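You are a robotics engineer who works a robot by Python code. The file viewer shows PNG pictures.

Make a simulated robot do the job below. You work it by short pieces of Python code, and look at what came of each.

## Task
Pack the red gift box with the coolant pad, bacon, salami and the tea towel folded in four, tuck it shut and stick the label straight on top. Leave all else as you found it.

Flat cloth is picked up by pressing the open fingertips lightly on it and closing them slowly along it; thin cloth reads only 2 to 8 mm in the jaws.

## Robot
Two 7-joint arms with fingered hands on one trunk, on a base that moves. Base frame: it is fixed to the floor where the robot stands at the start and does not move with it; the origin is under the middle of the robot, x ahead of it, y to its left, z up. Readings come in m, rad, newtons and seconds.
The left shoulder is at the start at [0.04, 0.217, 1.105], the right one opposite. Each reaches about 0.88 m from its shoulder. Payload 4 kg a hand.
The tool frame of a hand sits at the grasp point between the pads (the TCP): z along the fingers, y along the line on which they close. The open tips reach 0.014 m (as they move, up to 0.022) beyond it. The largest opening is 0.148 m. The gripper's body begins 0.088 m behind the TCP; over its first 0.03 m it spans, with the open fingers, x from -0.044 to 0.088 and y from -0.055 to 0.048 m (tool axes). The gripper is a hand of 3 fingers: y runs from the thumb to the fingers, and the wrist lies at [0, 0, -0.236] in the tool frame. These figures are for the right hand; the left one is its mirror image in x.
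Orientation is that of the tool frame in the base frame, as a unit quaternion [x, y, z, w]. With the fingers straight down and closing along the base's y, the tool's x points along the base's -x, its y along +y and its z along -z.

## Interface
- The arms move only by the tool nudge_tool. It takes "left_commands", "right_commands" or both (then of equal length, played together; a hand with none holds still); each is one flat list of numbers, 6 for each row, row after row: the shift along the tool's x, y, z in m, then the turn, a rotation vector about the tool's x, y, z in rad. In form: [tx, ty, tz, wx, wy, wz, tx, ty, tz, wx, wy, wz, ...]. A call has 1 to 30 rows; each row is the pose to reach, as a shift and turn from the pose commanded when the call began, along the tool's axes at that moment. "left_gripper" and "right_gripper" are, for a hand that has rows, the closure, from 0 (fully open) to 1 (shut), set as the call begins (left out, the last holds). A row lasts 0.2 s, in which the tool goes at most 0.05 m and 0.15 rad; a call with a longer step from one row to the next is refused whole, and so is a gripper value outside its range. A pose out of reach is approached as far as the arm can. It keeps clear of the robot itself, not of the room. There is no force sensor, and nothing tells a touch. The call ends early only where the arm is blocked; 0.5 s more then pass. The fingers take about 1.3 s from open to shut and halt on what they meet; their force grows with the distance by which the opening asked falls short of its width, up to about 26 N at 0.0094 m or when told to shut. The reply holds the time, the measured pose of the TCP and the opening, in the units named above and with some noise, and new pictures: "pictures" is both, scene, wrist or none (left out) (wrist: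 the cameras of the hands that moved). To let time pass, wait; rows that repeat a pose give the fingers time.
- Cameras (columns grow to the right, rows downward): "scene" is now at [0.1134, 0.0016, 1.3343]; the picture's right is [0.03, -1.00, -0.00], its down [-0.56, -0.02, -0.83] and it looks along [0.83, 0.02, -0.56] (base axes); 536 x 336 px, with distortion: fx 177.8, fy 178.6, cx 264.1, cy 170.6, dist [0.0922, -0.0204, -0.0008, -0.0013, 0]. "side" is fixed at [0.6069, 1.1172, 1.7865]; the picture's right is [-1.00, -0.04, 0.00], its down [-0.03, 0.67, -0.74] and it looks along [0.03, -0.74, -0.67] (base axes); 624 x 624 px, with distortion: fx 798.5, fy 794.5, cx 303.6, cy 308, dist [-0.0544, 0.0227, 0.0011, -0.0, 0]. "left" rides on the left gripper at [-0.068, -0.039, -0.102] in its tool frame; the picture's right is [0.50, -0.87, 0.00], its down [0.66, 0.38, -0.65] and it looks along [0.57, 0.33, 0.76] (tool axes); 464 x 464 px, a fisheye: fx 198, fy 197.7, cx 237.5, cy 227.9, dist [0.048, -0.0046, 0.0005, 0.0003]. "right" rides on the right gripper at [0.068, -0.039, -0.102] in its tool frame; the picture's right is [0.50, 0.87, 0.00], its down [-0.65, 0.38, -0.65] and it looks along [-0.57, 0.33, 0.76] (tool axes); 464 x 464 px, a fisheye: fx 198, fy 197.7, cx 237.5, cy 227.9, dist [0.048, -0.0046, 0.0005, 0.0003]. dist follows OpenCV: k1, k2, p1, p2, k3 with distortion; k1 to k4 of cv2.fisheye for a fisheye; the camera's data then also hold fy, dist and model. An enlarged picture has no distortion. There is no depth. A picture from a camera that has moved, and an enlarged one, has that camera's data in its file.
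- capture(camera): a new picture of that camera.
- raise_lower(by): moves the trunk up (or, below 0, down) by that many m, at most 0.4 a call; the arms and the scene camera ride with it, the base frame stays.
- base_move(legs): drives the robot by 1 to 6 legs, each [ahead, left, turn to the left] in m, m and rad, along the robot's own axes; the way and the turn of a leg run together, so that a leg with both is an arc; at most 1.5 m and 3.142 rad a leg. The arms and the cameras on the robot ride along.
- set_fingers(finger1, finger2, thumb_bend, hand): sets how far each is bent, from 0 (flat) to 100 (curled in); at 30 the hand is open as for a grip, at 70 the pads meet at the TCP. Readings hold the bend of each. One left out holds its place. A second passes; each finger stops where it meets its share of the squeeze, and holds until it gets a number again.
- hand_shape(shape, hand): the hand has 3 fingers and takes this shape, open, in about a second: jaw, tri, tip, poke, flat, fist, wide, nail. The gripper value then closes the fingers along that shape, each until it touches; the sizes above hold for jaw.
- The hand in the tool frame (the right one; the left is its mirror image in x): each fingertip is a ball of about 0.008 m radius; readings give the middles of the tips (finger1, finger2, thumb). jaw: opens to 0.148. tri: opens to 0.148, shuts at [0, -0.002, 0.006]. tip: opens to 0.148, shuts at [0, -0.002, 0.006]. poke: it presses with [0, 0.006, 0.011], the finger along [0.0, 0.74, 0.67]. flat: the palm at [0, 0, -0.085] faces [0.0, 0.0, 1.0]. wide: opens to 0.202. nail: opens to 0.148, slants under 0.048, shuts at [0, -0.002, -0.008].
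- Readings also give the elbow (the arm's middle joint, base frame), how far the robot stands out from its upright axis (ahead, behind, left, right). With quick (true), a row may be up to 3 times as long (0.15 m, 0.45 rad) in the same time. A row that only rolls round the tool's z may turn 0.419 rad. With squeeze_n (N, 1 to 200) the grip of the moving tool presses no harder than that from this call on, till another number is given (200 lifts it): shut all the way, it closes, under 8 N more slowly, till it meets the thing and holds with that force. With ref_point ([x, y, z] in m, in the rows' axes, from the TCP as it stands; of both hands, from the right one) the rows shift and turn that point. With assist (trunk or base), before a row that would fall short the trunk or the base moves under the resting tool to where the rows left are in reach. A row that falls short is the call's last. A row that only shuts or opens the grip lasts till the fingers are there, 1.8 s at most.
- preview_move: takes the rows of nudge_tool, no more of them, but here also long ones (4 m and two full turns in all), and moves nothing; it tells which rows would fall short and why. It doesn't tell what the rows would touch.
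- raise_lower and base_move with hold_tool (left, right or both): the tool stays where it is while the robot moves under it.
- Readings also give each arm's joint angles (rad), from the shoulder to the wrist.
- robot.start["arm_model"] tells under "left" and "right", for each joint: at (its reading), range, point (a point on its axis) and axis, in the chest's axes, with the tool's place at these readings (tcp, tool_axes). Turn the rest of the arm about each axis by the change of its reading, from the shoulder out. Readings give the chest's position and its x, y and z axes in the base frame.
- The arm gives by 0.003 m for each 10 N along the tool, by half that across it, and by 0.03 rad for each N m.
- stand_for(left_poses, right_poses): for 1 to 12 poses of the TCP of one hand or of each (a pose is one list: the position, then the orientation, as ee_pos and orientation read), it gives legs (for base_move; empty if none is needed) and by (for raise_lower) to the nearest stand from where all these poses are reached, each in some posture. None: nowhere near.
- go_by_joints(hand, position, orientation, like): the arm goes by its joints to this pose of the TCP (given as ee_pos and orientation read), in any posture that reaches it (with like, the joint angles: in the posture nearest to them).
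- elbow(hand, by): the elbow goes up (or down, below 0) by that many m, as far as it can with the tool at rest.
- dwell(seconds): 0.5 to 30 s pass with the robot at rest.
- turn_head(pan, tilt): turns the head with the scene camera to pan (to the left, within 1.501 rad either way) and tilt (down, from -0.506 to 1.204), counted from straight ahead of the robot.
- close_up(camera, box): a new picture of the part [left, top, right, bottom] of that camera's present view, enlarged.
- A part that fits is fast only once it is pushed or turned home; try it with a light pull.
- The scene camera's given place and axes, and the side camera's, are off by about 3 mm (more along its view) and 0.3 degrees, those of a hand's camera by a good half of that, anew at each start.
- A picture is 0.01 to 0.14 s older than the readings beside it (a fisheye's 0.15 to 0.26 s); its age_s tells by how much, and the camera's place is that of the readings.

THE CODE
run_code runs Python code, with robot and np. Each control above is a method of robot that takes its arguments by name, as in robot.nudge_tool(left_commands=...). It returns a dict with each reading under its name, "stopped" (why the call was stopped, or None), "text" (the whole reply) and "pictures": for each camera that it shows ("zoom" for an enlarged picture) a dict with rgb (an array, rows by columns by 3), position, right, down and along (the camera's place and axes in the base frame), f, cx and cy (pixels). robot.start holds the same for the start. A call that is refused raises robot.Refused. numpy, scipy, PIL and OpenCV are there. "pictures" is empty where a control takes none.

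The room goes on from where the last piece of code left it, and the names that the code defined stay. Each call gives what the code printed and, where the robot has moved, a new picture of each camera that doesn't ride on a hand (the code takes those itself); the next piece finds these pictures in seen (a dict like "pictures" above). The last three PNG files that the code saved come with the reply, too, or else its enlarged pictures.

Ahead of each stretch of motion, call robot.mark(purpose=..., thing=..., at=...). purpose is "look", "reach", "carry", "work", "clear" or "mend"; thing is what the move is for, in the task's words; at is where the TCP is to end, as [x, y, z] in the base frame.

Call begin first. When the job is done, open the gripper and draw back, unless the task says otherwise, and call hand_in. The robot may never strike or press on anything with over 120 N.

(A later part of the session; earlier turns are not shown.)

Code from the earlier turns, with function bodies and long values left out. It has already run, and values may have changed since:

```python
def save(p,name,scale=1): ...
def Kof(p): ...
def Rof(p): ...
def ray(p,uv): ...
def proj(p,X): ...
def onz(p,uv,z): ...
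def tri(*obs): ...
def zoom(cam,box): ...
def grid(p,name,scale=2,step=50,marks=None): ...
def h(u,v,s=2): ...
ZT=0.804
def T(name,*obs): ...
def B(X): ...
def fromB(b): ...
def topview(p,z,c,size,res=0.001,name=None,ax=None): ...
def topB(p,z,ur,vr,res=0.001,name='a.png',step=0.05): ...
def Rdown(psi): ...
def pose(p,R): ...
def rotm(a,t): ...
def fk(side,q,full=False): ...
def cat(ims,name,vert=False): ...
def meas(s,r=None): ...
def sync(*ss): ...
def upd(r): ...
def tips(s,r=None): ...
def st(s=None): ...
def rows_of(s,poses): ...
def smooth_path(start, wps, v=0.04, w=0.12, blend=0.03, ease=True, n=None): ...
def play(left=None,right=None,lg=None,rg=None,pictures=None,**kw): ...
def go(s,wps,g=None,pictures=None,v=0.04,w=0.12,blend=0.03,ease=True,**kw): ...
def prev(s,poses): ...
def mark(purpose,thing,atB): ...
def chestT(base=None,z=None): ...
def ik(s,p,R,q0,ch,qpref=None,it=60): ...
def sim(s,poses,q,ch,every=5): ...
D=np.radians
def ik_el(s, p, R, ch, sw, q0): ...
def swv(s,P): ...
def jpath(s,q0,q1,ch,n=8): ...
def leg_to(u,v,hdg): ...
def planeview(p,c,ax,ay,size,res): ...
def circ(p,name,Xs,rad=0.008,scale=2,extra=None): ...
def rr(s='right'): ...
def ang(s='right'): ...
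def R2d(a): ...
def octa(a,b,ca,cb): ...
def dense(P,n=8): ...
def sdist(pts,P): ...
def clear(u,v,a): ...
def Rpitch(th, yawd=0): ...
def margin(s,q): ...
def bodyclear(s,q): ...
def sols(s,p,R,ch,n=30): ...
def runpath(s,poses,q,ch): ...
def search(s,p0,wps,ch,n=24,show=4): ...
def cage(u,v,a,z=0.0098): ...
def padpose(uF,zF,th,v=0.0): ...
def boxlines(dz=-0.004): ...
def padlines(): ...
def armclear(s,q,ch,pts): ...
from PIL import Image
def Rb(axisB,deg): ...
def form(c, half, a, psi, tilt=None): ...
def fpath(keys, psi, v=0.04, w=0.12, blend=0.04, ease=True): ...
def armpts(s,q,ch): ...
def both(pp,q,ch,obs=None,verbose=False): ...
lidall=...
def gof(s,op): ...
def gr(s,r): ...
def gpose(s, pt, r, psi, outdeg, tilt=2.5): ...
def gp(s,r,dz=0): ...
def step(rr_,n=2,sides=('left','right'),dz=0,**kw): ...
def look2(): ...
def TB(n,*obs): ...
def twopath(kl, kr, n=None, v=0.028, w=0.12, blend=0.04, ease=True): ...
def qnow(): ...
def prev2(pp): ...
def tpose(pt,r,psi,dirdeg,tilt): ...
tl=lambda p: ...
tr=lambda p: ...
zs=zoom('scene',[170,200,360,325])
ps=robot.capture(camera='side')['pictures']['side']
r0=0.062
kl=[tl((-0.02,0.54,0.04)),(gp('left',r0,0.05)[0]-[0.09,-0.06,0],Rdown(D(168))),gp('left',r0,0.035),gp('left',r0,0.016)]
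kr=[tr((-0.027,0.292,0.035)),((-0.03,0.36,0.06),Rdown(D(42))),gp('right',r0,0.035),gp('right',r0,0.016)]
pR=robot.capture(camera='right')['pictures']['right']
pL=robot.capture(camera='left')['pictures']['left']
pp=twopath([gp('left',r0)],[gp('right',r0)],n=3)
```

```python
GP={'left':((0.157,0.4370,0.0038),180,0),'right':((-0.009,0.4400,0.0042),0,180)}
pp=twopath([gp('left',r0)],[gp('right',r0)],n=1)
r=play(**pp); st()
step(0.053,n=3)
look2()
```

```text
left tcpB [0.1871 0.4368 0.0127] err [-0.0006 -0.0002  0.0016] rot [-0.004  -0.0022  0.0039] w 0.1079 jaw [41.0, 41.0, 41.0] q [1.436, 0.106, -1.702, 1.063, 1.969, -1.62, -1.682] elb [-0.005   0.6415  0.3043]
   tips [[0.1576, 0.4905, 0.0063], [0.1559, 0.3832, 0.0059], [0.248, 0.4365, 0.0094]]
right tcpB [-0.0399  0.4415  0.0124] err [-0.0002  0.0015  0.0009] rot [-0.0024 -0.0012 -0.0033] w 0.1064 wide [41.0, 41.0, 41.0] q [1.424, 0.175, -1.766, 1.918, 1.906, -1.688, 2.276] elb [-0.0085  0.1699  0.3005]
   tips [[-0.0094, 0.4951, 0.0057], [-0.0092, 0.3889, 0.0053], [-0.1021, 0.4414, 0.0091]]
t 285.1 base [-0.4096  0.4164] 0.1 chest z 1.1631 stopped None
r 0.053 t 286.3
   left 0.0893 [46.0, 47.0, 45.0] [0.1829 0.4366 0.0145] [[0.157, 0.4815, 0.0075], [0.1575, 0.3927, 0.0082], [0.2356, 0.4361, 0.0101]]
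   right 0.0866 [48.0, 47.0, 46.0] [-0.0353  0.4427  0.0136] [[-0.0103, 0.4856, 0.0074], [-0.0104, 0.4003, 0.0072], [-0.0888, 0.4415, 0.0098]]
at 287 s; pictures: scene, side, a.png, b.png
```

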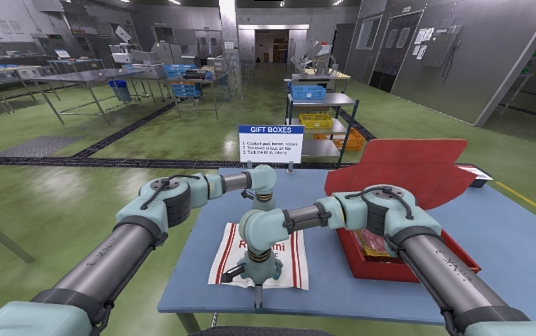

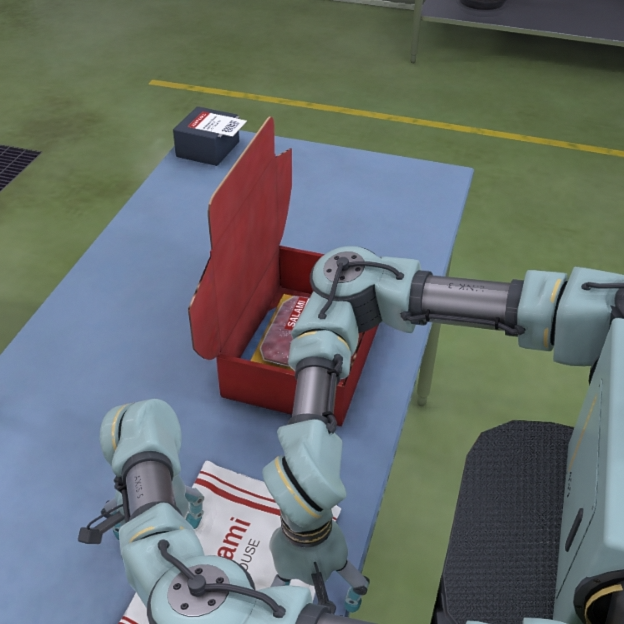

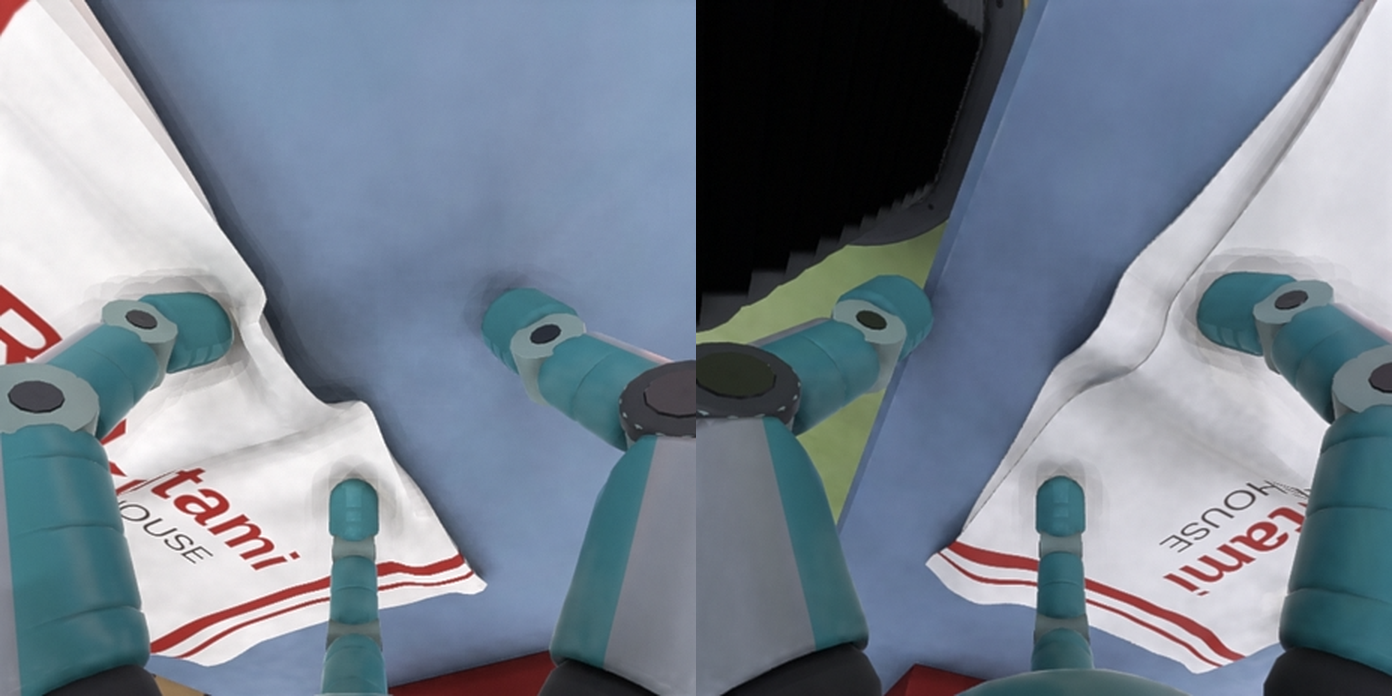

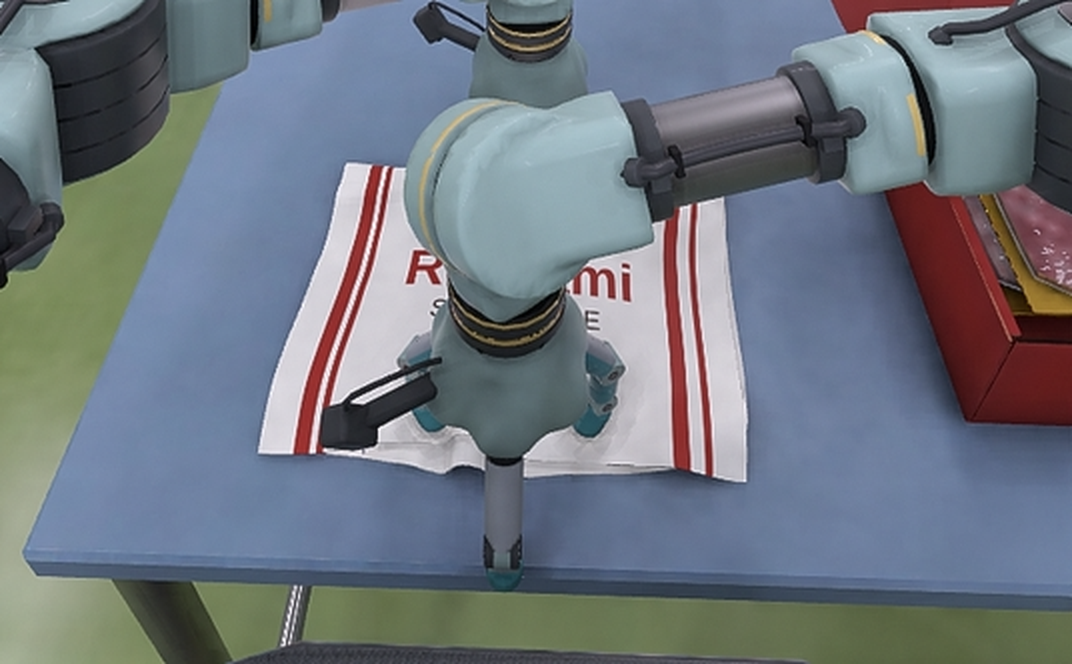

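```python
z0=zoom('scene',[170,190,360,330])
for n_,uv in (('near left',(259,453)),('near right',(747,481)),('far left',(346,164)),('right edge',(724,198))): print(n_,B(onz(z0,h(*uv),ZT+0.004)).round(4))
GP={'left':((0.157,0.4370,0.0045),180,0),'right':((-0.009,0.4400,0.0047),0,180)}
step(0.044,n=3); step(0.035,n=3)
look2()
z0=zoom('scene',[170,190,360,330]); topB(z0,0.004,(-0.1,0.26),(0.24,0.66),0.0006,'c.png',0.05)
```

```text
near left [-0.0302  0.5955  0.004 ]
near right [-0.038   0.2995  0.004 ]
far left [0.1918 0.5861 0.004 ]
right edge [0.1664 0.2823 0.004 ]
r 0.044 t 288.2
   left 0.0687 [52.0, 51.0, 52.0] [0.1781 0.4365 0.0117] [[0.1575, 0.4729, 0.0044], [0.1566, 0.3988, 0.0051], [0.2196, 0.4364, 0.0075]]
   right 0.0715 [51.0, 50.0, 51.0] [-0.0311  0.4428  0.0122] [[-0.0099, 0.4805, 0.0053], [-0.0094, 0.4046, 0.0053], [-0.0744, 0.4429, 0.008]]
r 0.035 t 289.8
   left 0.0552 [56.0, 56.0, 55.0] [0.1746 0.437  0.0129] [[0.157, 0.4673, 0.0069], [0.1569, 0.4065, 0.0069], [0.2087, 0.4368, 0.0099]]
   right 0.0538 [56.0, 55.0, 56.0] [-0.0269  0.4406  0.0117] [[-0.0083, 0.4699, 0.0057], [-0.0083, 0.4108, 0.0049], [-0.0616, 0.4404, 0.0073]]
at 290 s; pictures: scene, side, a.png, b.png, c.png
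```

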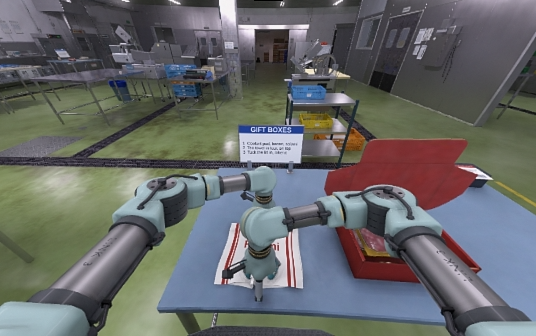

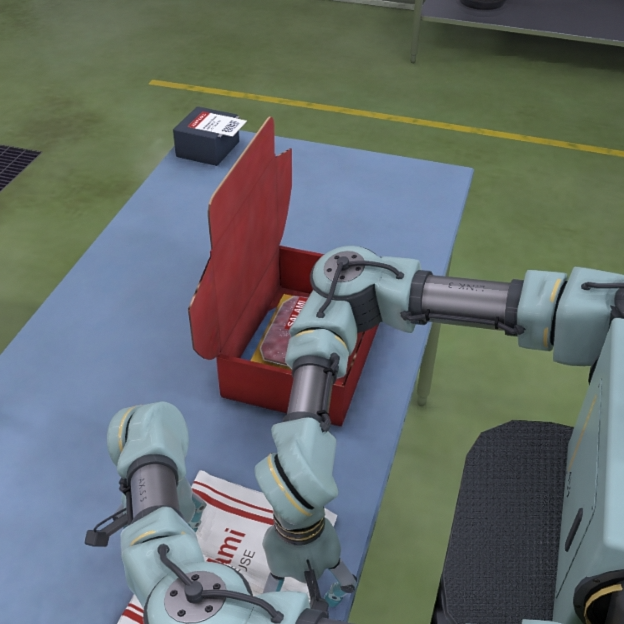

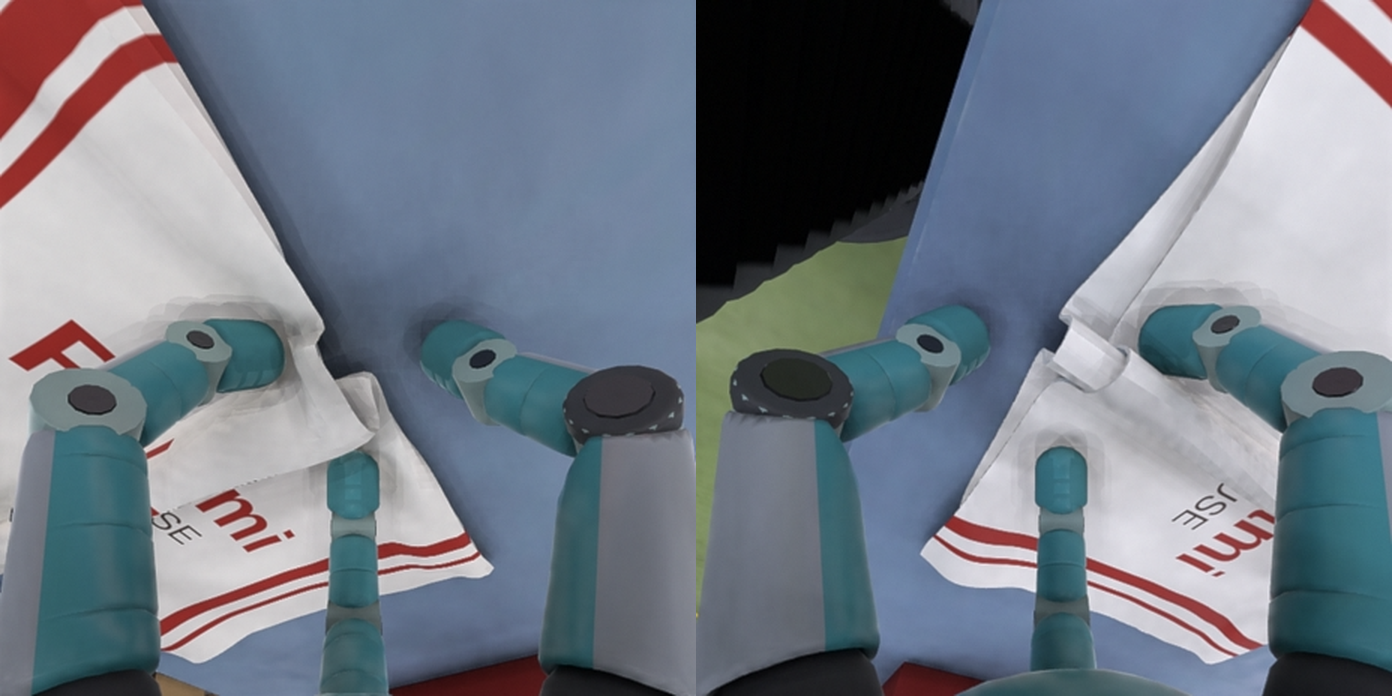

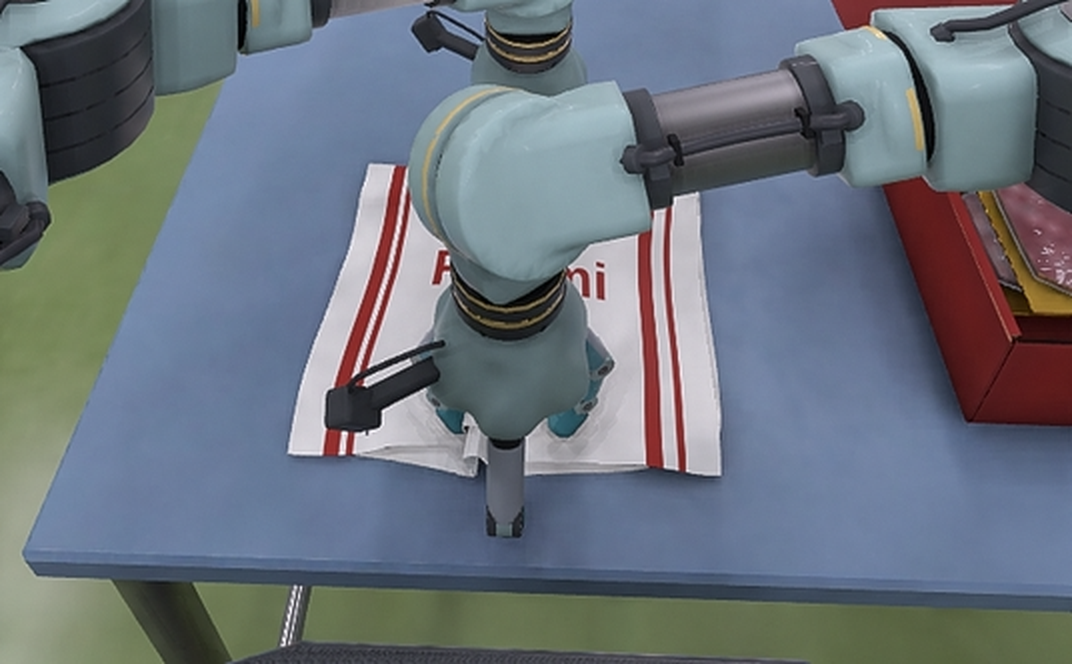

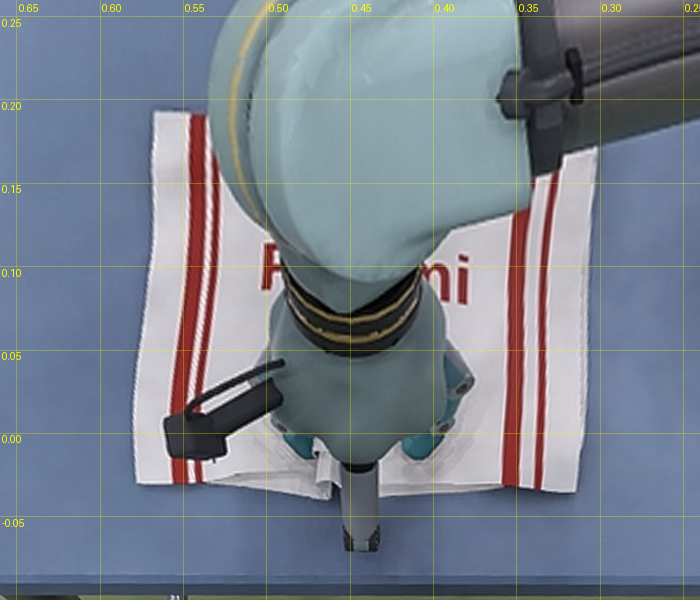

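```python
step(0.026,n=3); step(0.018,n=3)
look2()
z0=zoom('scene',[170,190,360,330]); topB(z0,0.004,(-0.1,0.26),(0.24,0.66),0.0006,'c.png',0.05)
```

```text
r 0.026 t 291.3
   left 0.0349 [61.0, 61.0, 61.0] [0.1703 0.4371 0.0119] [[0.1572, 0.4596, 0.0051], [0.1577, 0.4153, 0.0066], [0.1954, 0.4375, 0.0074]]
   right 0.0358 [60.0, 60.0, 61.0] [-0.0224  0.4409  0.0126] [[-0.0089, 0.4631, 0.0062], [-0.0096, 0.4178, 0.0059], [-0.048, 0.4402, 0.0074]]
r 0.018 t 292.5
   left 0.0189 [67.0, 68.0, 66.0] [0.1666 0.4373 0.0104] [[0.1595, 0.4508, 0.0055], [0.1596, 0.4247, 0.0066], [0.1802, 0.4378, 0.0073]]
   right 0.0218 [68.0, 68.0, 65.0] [-0.0203  0.4424  0.0099] [[-0.0137, 0.456, 0.0065], [-0.0131, 0.4315, 0.0067], [-0.0349, 0.4426, 0.0064]]
at 293 s; pictures: scene, side, a.png, b.png, c.png
```

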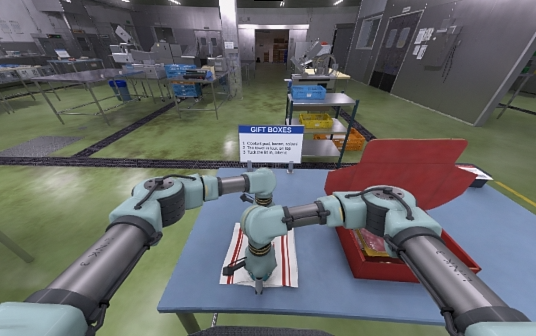

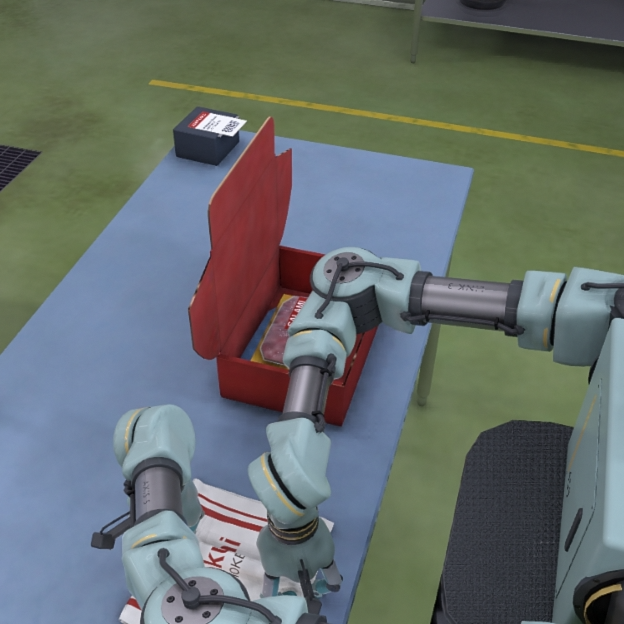

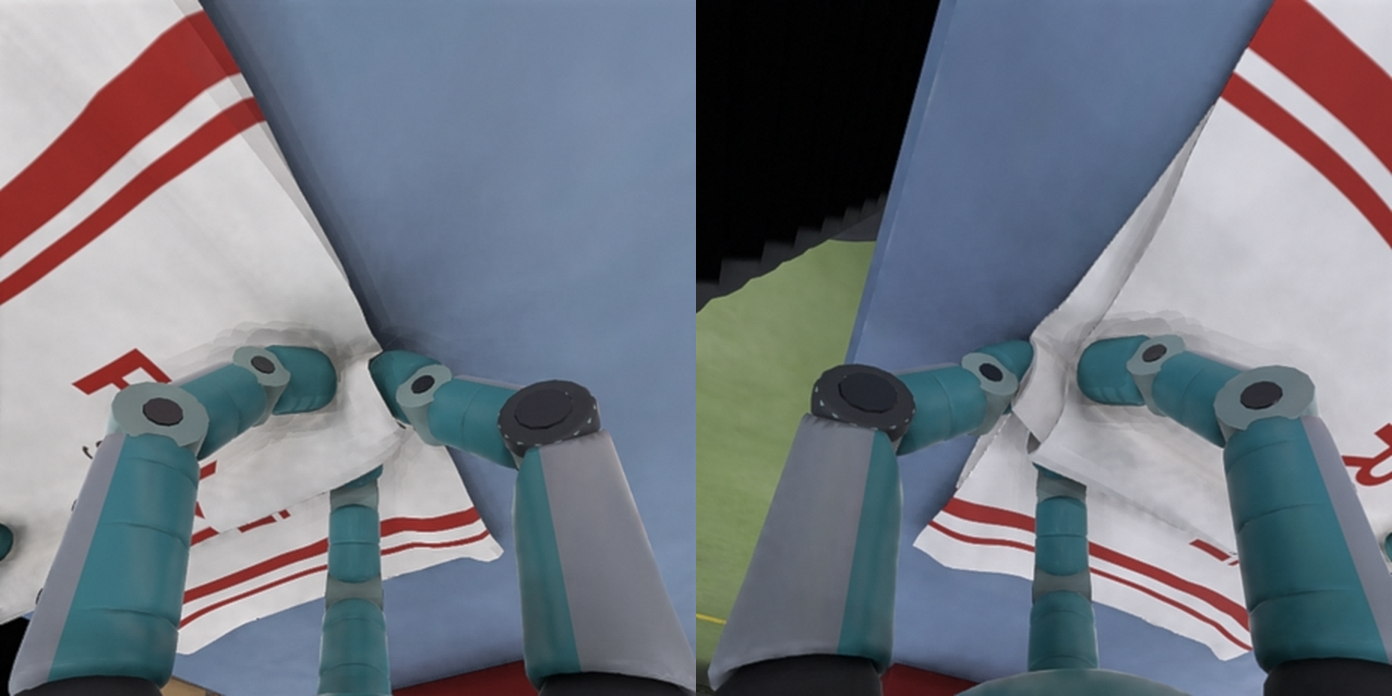

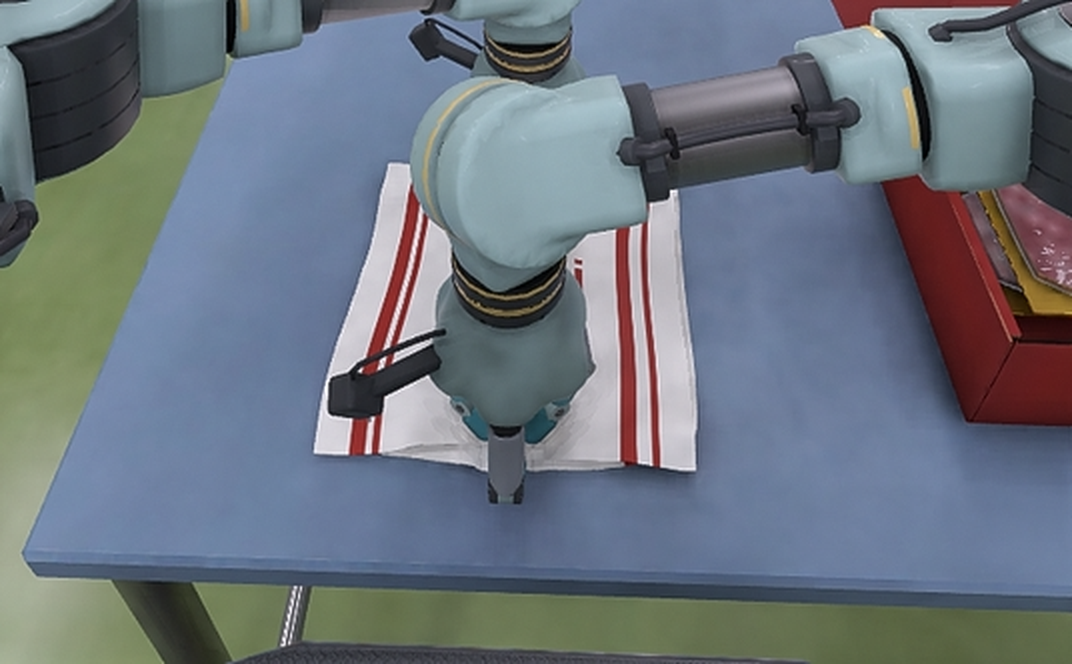

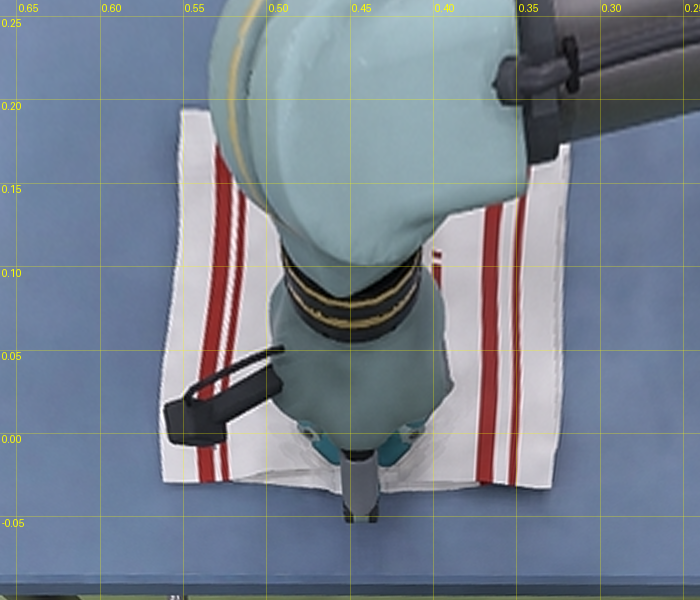

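```python
GP={'left':((0.156,0.4370,0.0050),180,0),'right':((-0.007,0.4405,0.0050),0,180)}
step(0.008,n=5,squeeze_n=7)
mark('work','tea towel',(-0.011,0.441,0.045))
pp=twopath([((0.160,0.437,0.045),Rdown(D(180)))],[((-0.011,0.441,0.045),Rdown(D(0)))],v=0.01)
r=play(**pp); st()
look2()
```

```text
r 0.008 t 295.4
   left 0.014 [69.0, 70.0, 67.0] [0.1604 0.4362 0.0104] [[0.1541, 0.446, 0.0062], [0.1551, 0.4269, 0.0068], [0.1706, 0.4364, 0.0069]]
   right 0.0125 [69.0, 71.0, 67.0] [-0.0114  0.4424  0.0121] [[-0.0065, 0.4535, 0.0083], [-0.009, 0.4339, 0.0089], [-0.0216, 0.4426, 0.0083]]
left tcpB [0.1612 0.4377 0.0457] err [0.0012 0.0007 0.0007] rot [0.0016 0.0012 0.0023] w 0.0138 jaw [69.0, 70.0, 67.0] q [1.499, 0.159, -1.705, 1.222, 2.059, -1.686, -1.56] elb [-0.0032  0.6624  0.3296]
   tips [[0.1558, 0.4464, 0.0406], [0.1558, 0.4284, 0.0424], [0.1713, 0.438, 0.0418]]
right tcpB [-0.0097  0.4415  0.0447] err [ 0.0013  0.0005 -0.0003] rot [ 0.0035  0.0052 -0.0034] w 0.0121 wide [69.0, 71.0, 67.0] q [1.494, 0.183, -1.731, 1.885, 1.965, -1.712, 2.238] elb [-0.0028  0.1626  0.3263]
   tips [[-0.0047, 0.4526, 0.0411], [-0.0069, 0.4332, 0.0404], [-0.0197, 0.4417, 0.0405]]
t 297.3 base [-0.4096  0.4164] 0.1 chest z 1.1611 stopped None
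at 297 s; pictures: scene, side, a.png, b.png
```

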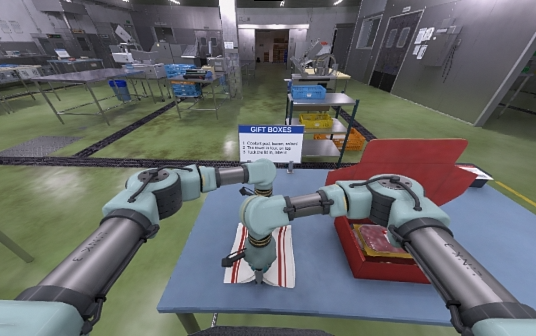

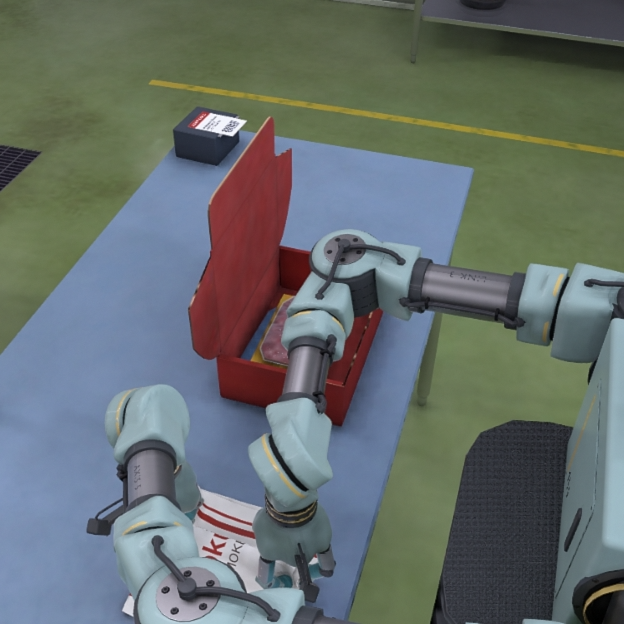

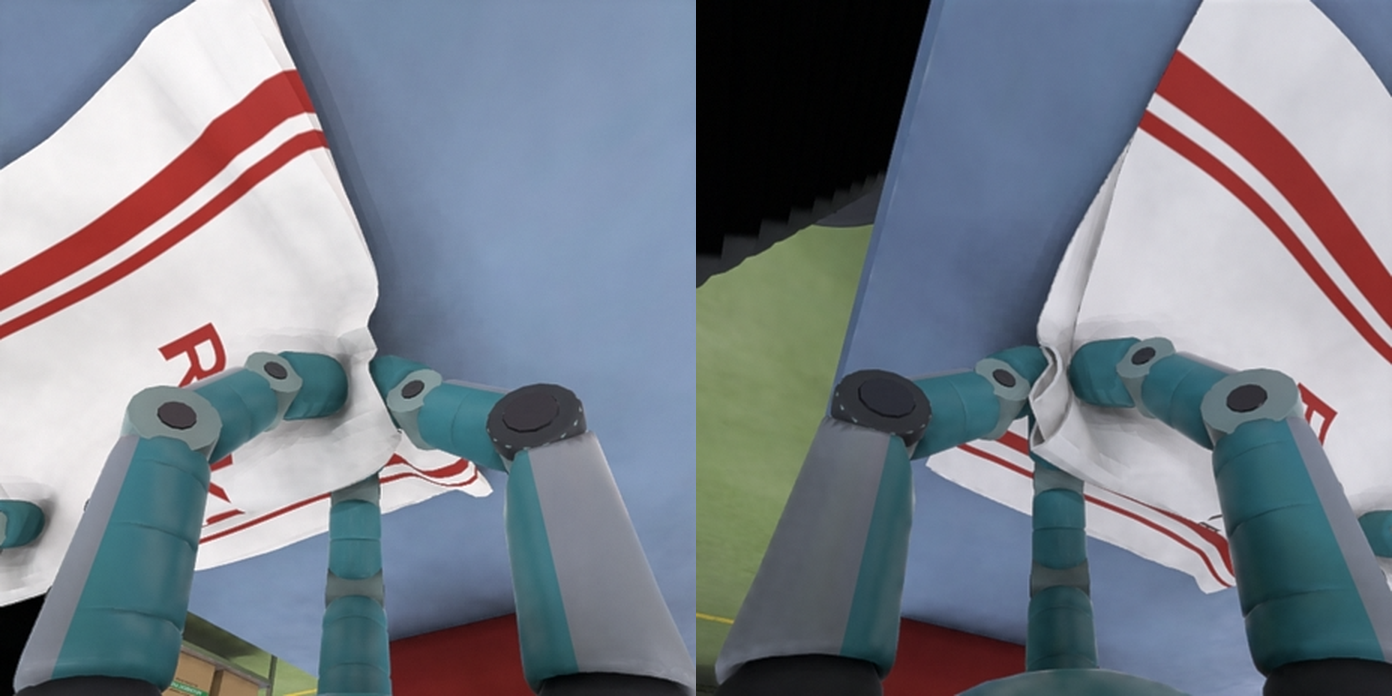

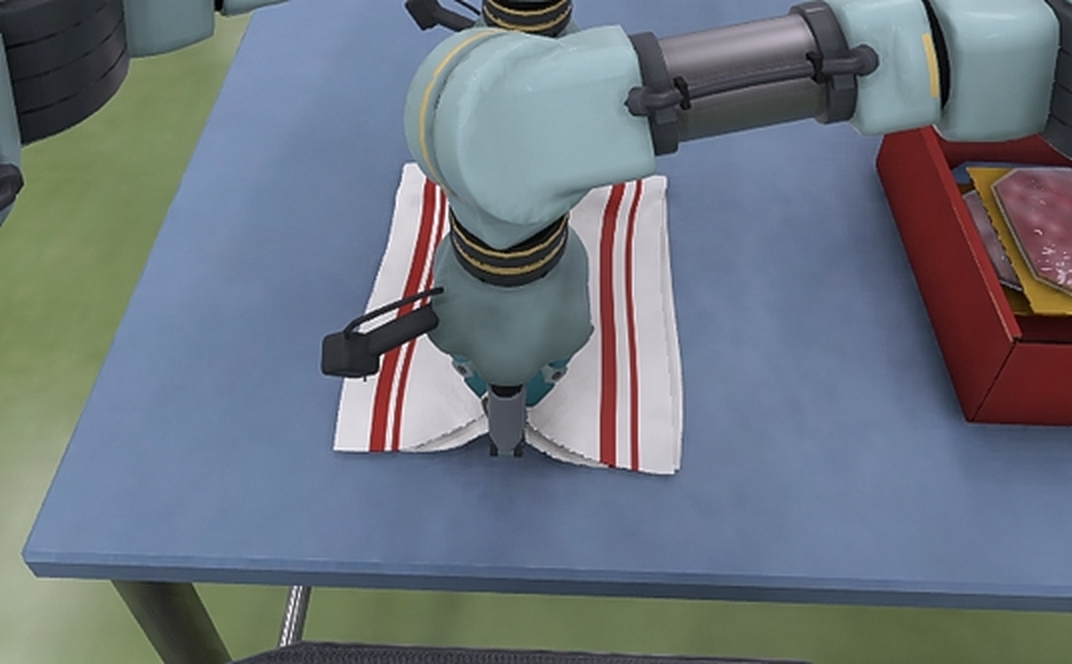

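```python
psi2={'left':270+1.3,'right':90+1.3}
k2=[[0.0745,0.439,0.045,0.0855,-91.3,0,0],[0.0745,0.437,0.15,0.0855,-91.3,0,0],[0.08,0.42,0.245,0.0855,0,0,-15]]
p2=fpath(k2,psi2,v=0.03,w=0.1,blend=0.06)
print(len(p2['left']),B(p2['left'][0][0]),B(p2['right'][0][0]))
q=both(p2,qnow(),chestT(),lidall); prev2(p2)
mark('work','tea towel',(0.08,0.335,0.245))
r=play(**p2); st()
pR=robot.capture(camera='right')['pictures']['right']; pL=robot.capture(camera='left')['pictures']['left']
cat([Image.fromarray(pL['rgb']).resize((696,696)),Image.fromarray(pR['rgb']).resize((696,696))],'a.png')
zs=zoom('scene',[200,150,340,240]); save(zs,'b.png',2)
```

```text
22 [0.16   0.4369 0.0552] [-0.011   0.4407  0.0552]
   left margin 0.55 jump 0.12 err 0.000 body 0.158 obs 0.220 [ 1.51  0.15 -1.7   1.2   2.09 -1.71 -1.56] [ 2.18  0.41 -2.01  1.92  2.19 -1.42  0.26]
   right margin 0.47 jump 0.10 err 0.000 body 0.107 obs 0.170 [ 1.52  0.19 -1.72  1.89  1.99 -1.72  2.23] [ 1.64  0.45 -1.27  1.93  2.33 -2.31  0.69]
   arm-arm 0.148
['every row is in reach', 'left fingertips at the last pose, as now bent (base frame): [[0.74, 0.628, 1.043], [0.757, 0.625, 1.048], [0.752, 0.641, 1.045]]', 'right fingertips at the last pose, as now bent (base frame): [[0.697, 0.476, 1.042], [0.714, 0.469, 1.047], [0.704, 0.459, 1.045]]']
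left tcpB [0.0804 0.5054 0.2436] err [ 0.0004 -0.0001 -0.0014] rot [ 0.     -0.0046  0.0004] w 0.013 jaw [69.0, 70.0, 67.0] q [2.201, 0.414, -2.021, 1.936, 2.196, -1.403, 0.255] elb [-0.0808  0.7587  0.5488]
   tips [[0.072, 0.5004, 0.2376], [0.0894, 0.5007, 0.2418], [0.0809, 0.5154, 0.2397]]
right tcpB [0.0797 0.3365 0.2441] err [-0.0003  0.002  -0.0009] rot [0.0001 0.0005 0.0046] w 0.0118 wide [69.0, 71.0, 67.0] q [1.642, 0.442, -1.271, 1.939, 2.334, -2.32, 0.723] elb [-0.0272  0.0694  0.3923]
   tips [[0.0721, 0.3413, 0.2379], [0.0888, 0.3395, 0.2422], [0.0807, 0.3269, 0.2397]]
t 302.2 base [-0.4096  0.4164] 0.1 chest z 1.1608 stopped None
at 302 s; pictures: scene, side, a.png, b.png
```

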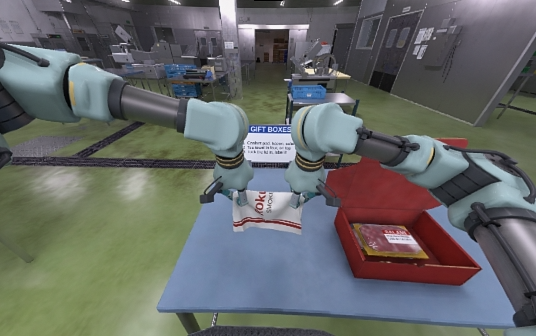

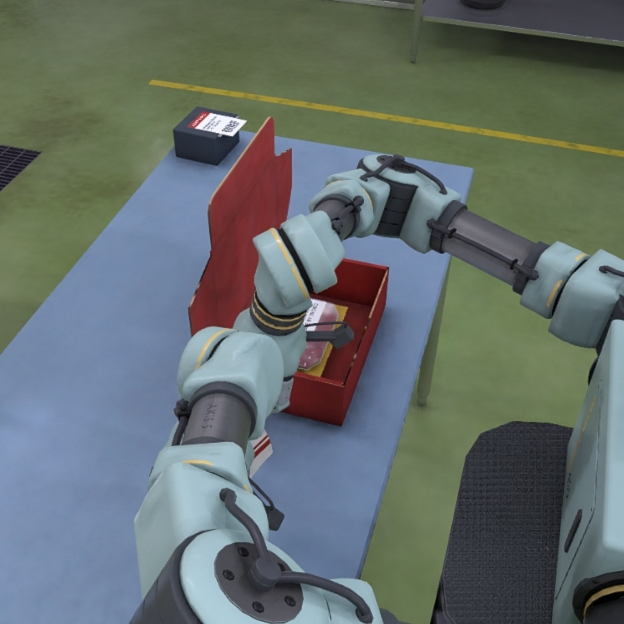

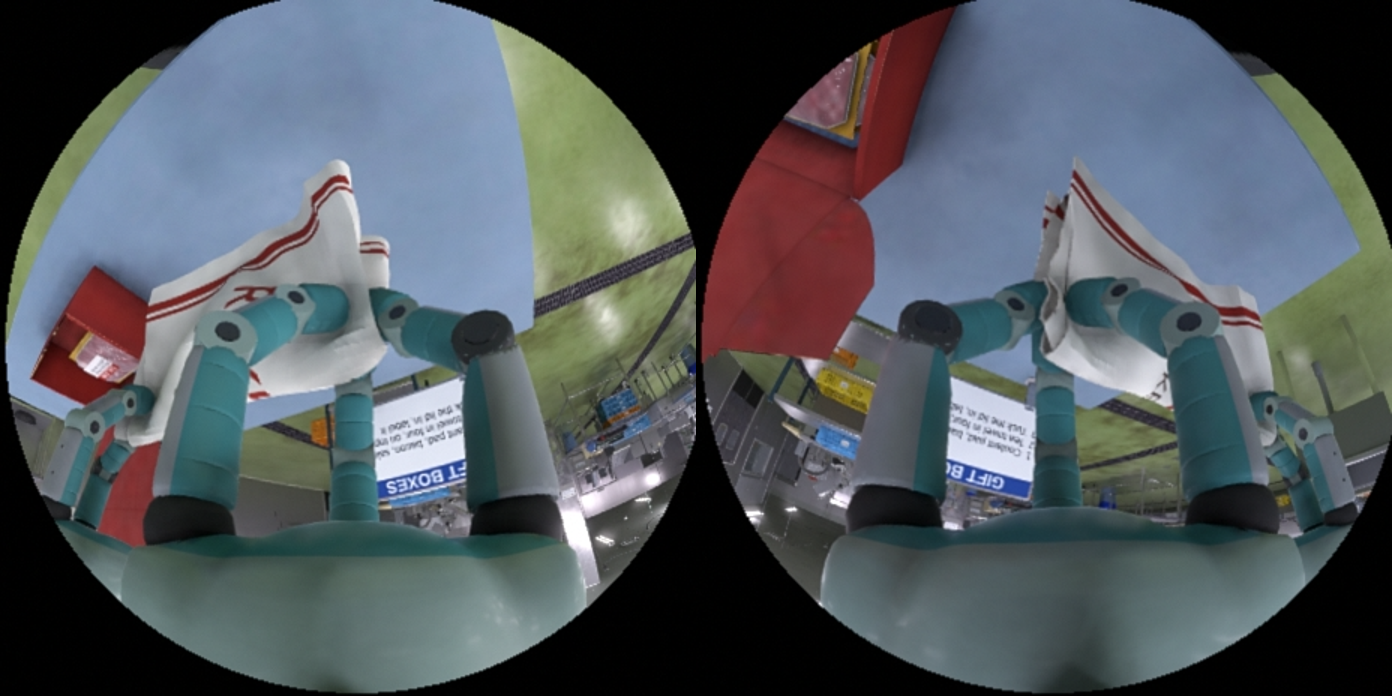

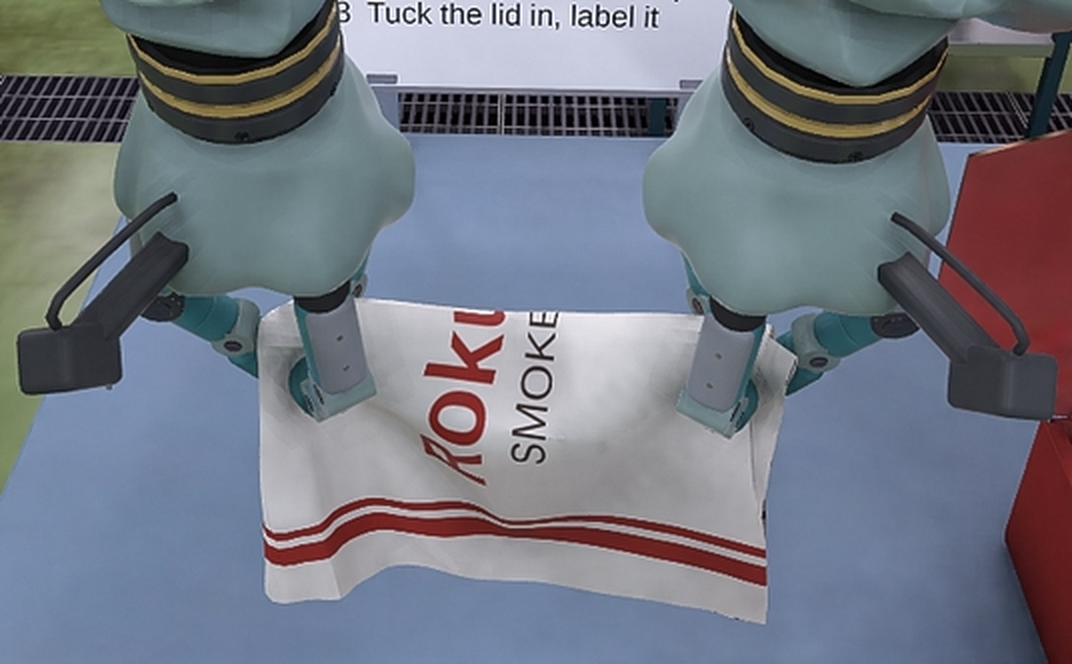

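```python
TB('near half left',(zs,h(270,602)),(pL,h(345,162,1.5)),(pR,h(1254-696,295,1.5)))
TB('near half right',(zs,h(765,623)),(pR,h(1076-696,157,1.5)),(pL,h(150,289,1.5)))
for z in (0.11,0.125,0.14):
    print(z,'far half left',B(onz(pL,h(386,239,1.5),ZT+z)).round(3),'far half right',B(onz(pR,h(1048-696,191,1.5),ZT+z)).round(3))
```

```text
near half left [0.0566 0.5235 0.1247] [0.0007, 0.0046, 0.0052]
near half right [0.0524 0.3201 0.1262] [0.0007, 0.0001, 0.0007]
0.11 far half left [0.146 0.52  0.11 ] far half right [0.093 0.319 0.11 ]
0.125 far half left [0.135 0.521 0.125] far half right [0.085 0.318 0.125]
0.14 far half left [0.124 0.523 0.14 ] far half right [0.078 0.316 0.14 ]
at 302 s; pictures: none, as the robot has not moved
```

```python
mark('carry','tea towel',(0.06,-0.082,0.245))
r=upd(robot.base_move(legs=[leg_to(-0.43,0.0,0)])); print(r['stopped'])
# keep the commanded poses fixed to the base
sync(); st()
pc=robot.capture(camera='scene')['pictures']['scene']; ps=robot.capture(camera='side')['pictures']['side']
zs=zoom('scene',[170,120,360,310]); circ(zs,'a.png',[],scale=2,extra=boxlines())
zd=zoom('side',[170,130,410,440]); circ(zd,'b.png',[],scale=1.5,extra=boxlines())
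pR=robot.capture(camera='right')['pictures']['right']; pL=robot.capture(camera='left')['pictures']['left']
cat([circ(pL,None,[],scale=1.5,extra=boxlines()),circ(pR,None,[],scale=1.5,extra=boxlines())],'c.png')
```

```text
None
left tcpB [0.0584 0.093  0.2443] err [0. 0. 0.] rot [0. 0. 0.] w 0.013 jaw [69.0, 70.0, 67.0] q [2.201, 0.412, -2.021, 1.936, 2.197, -1.403, 0.258] elb [-0.1066  0.346   0.552 ]
   tips [[0.05, 0.0881, 0.2382], [0.0674, 0.0883, 0.2425], [0.0589, 0.103, 0.2404]]
right tcpB [ 0.055  -0.0762  0.2439] err [0. 0. 0.] rot [0. 0. 0.] w 0.0118 wide [69.0, 71.0, 67.0] q [1.642, 0.44, -1.269, 1.939, 2.334, -2.321, 0.716] elb [-0.0521 -0.3364  0.3924]
   tips [[0.0474, -0.0713, 0.2377], [0.064, -0.0732, 0.242], [0.0559, -0.0858, 0.2395]]
t 305.5 base [-0.4329  0.0071] -0.4 chest z 1.1604 stopped None
at 306 s; pictures: scene, side, a.png, b.png, c.png
```

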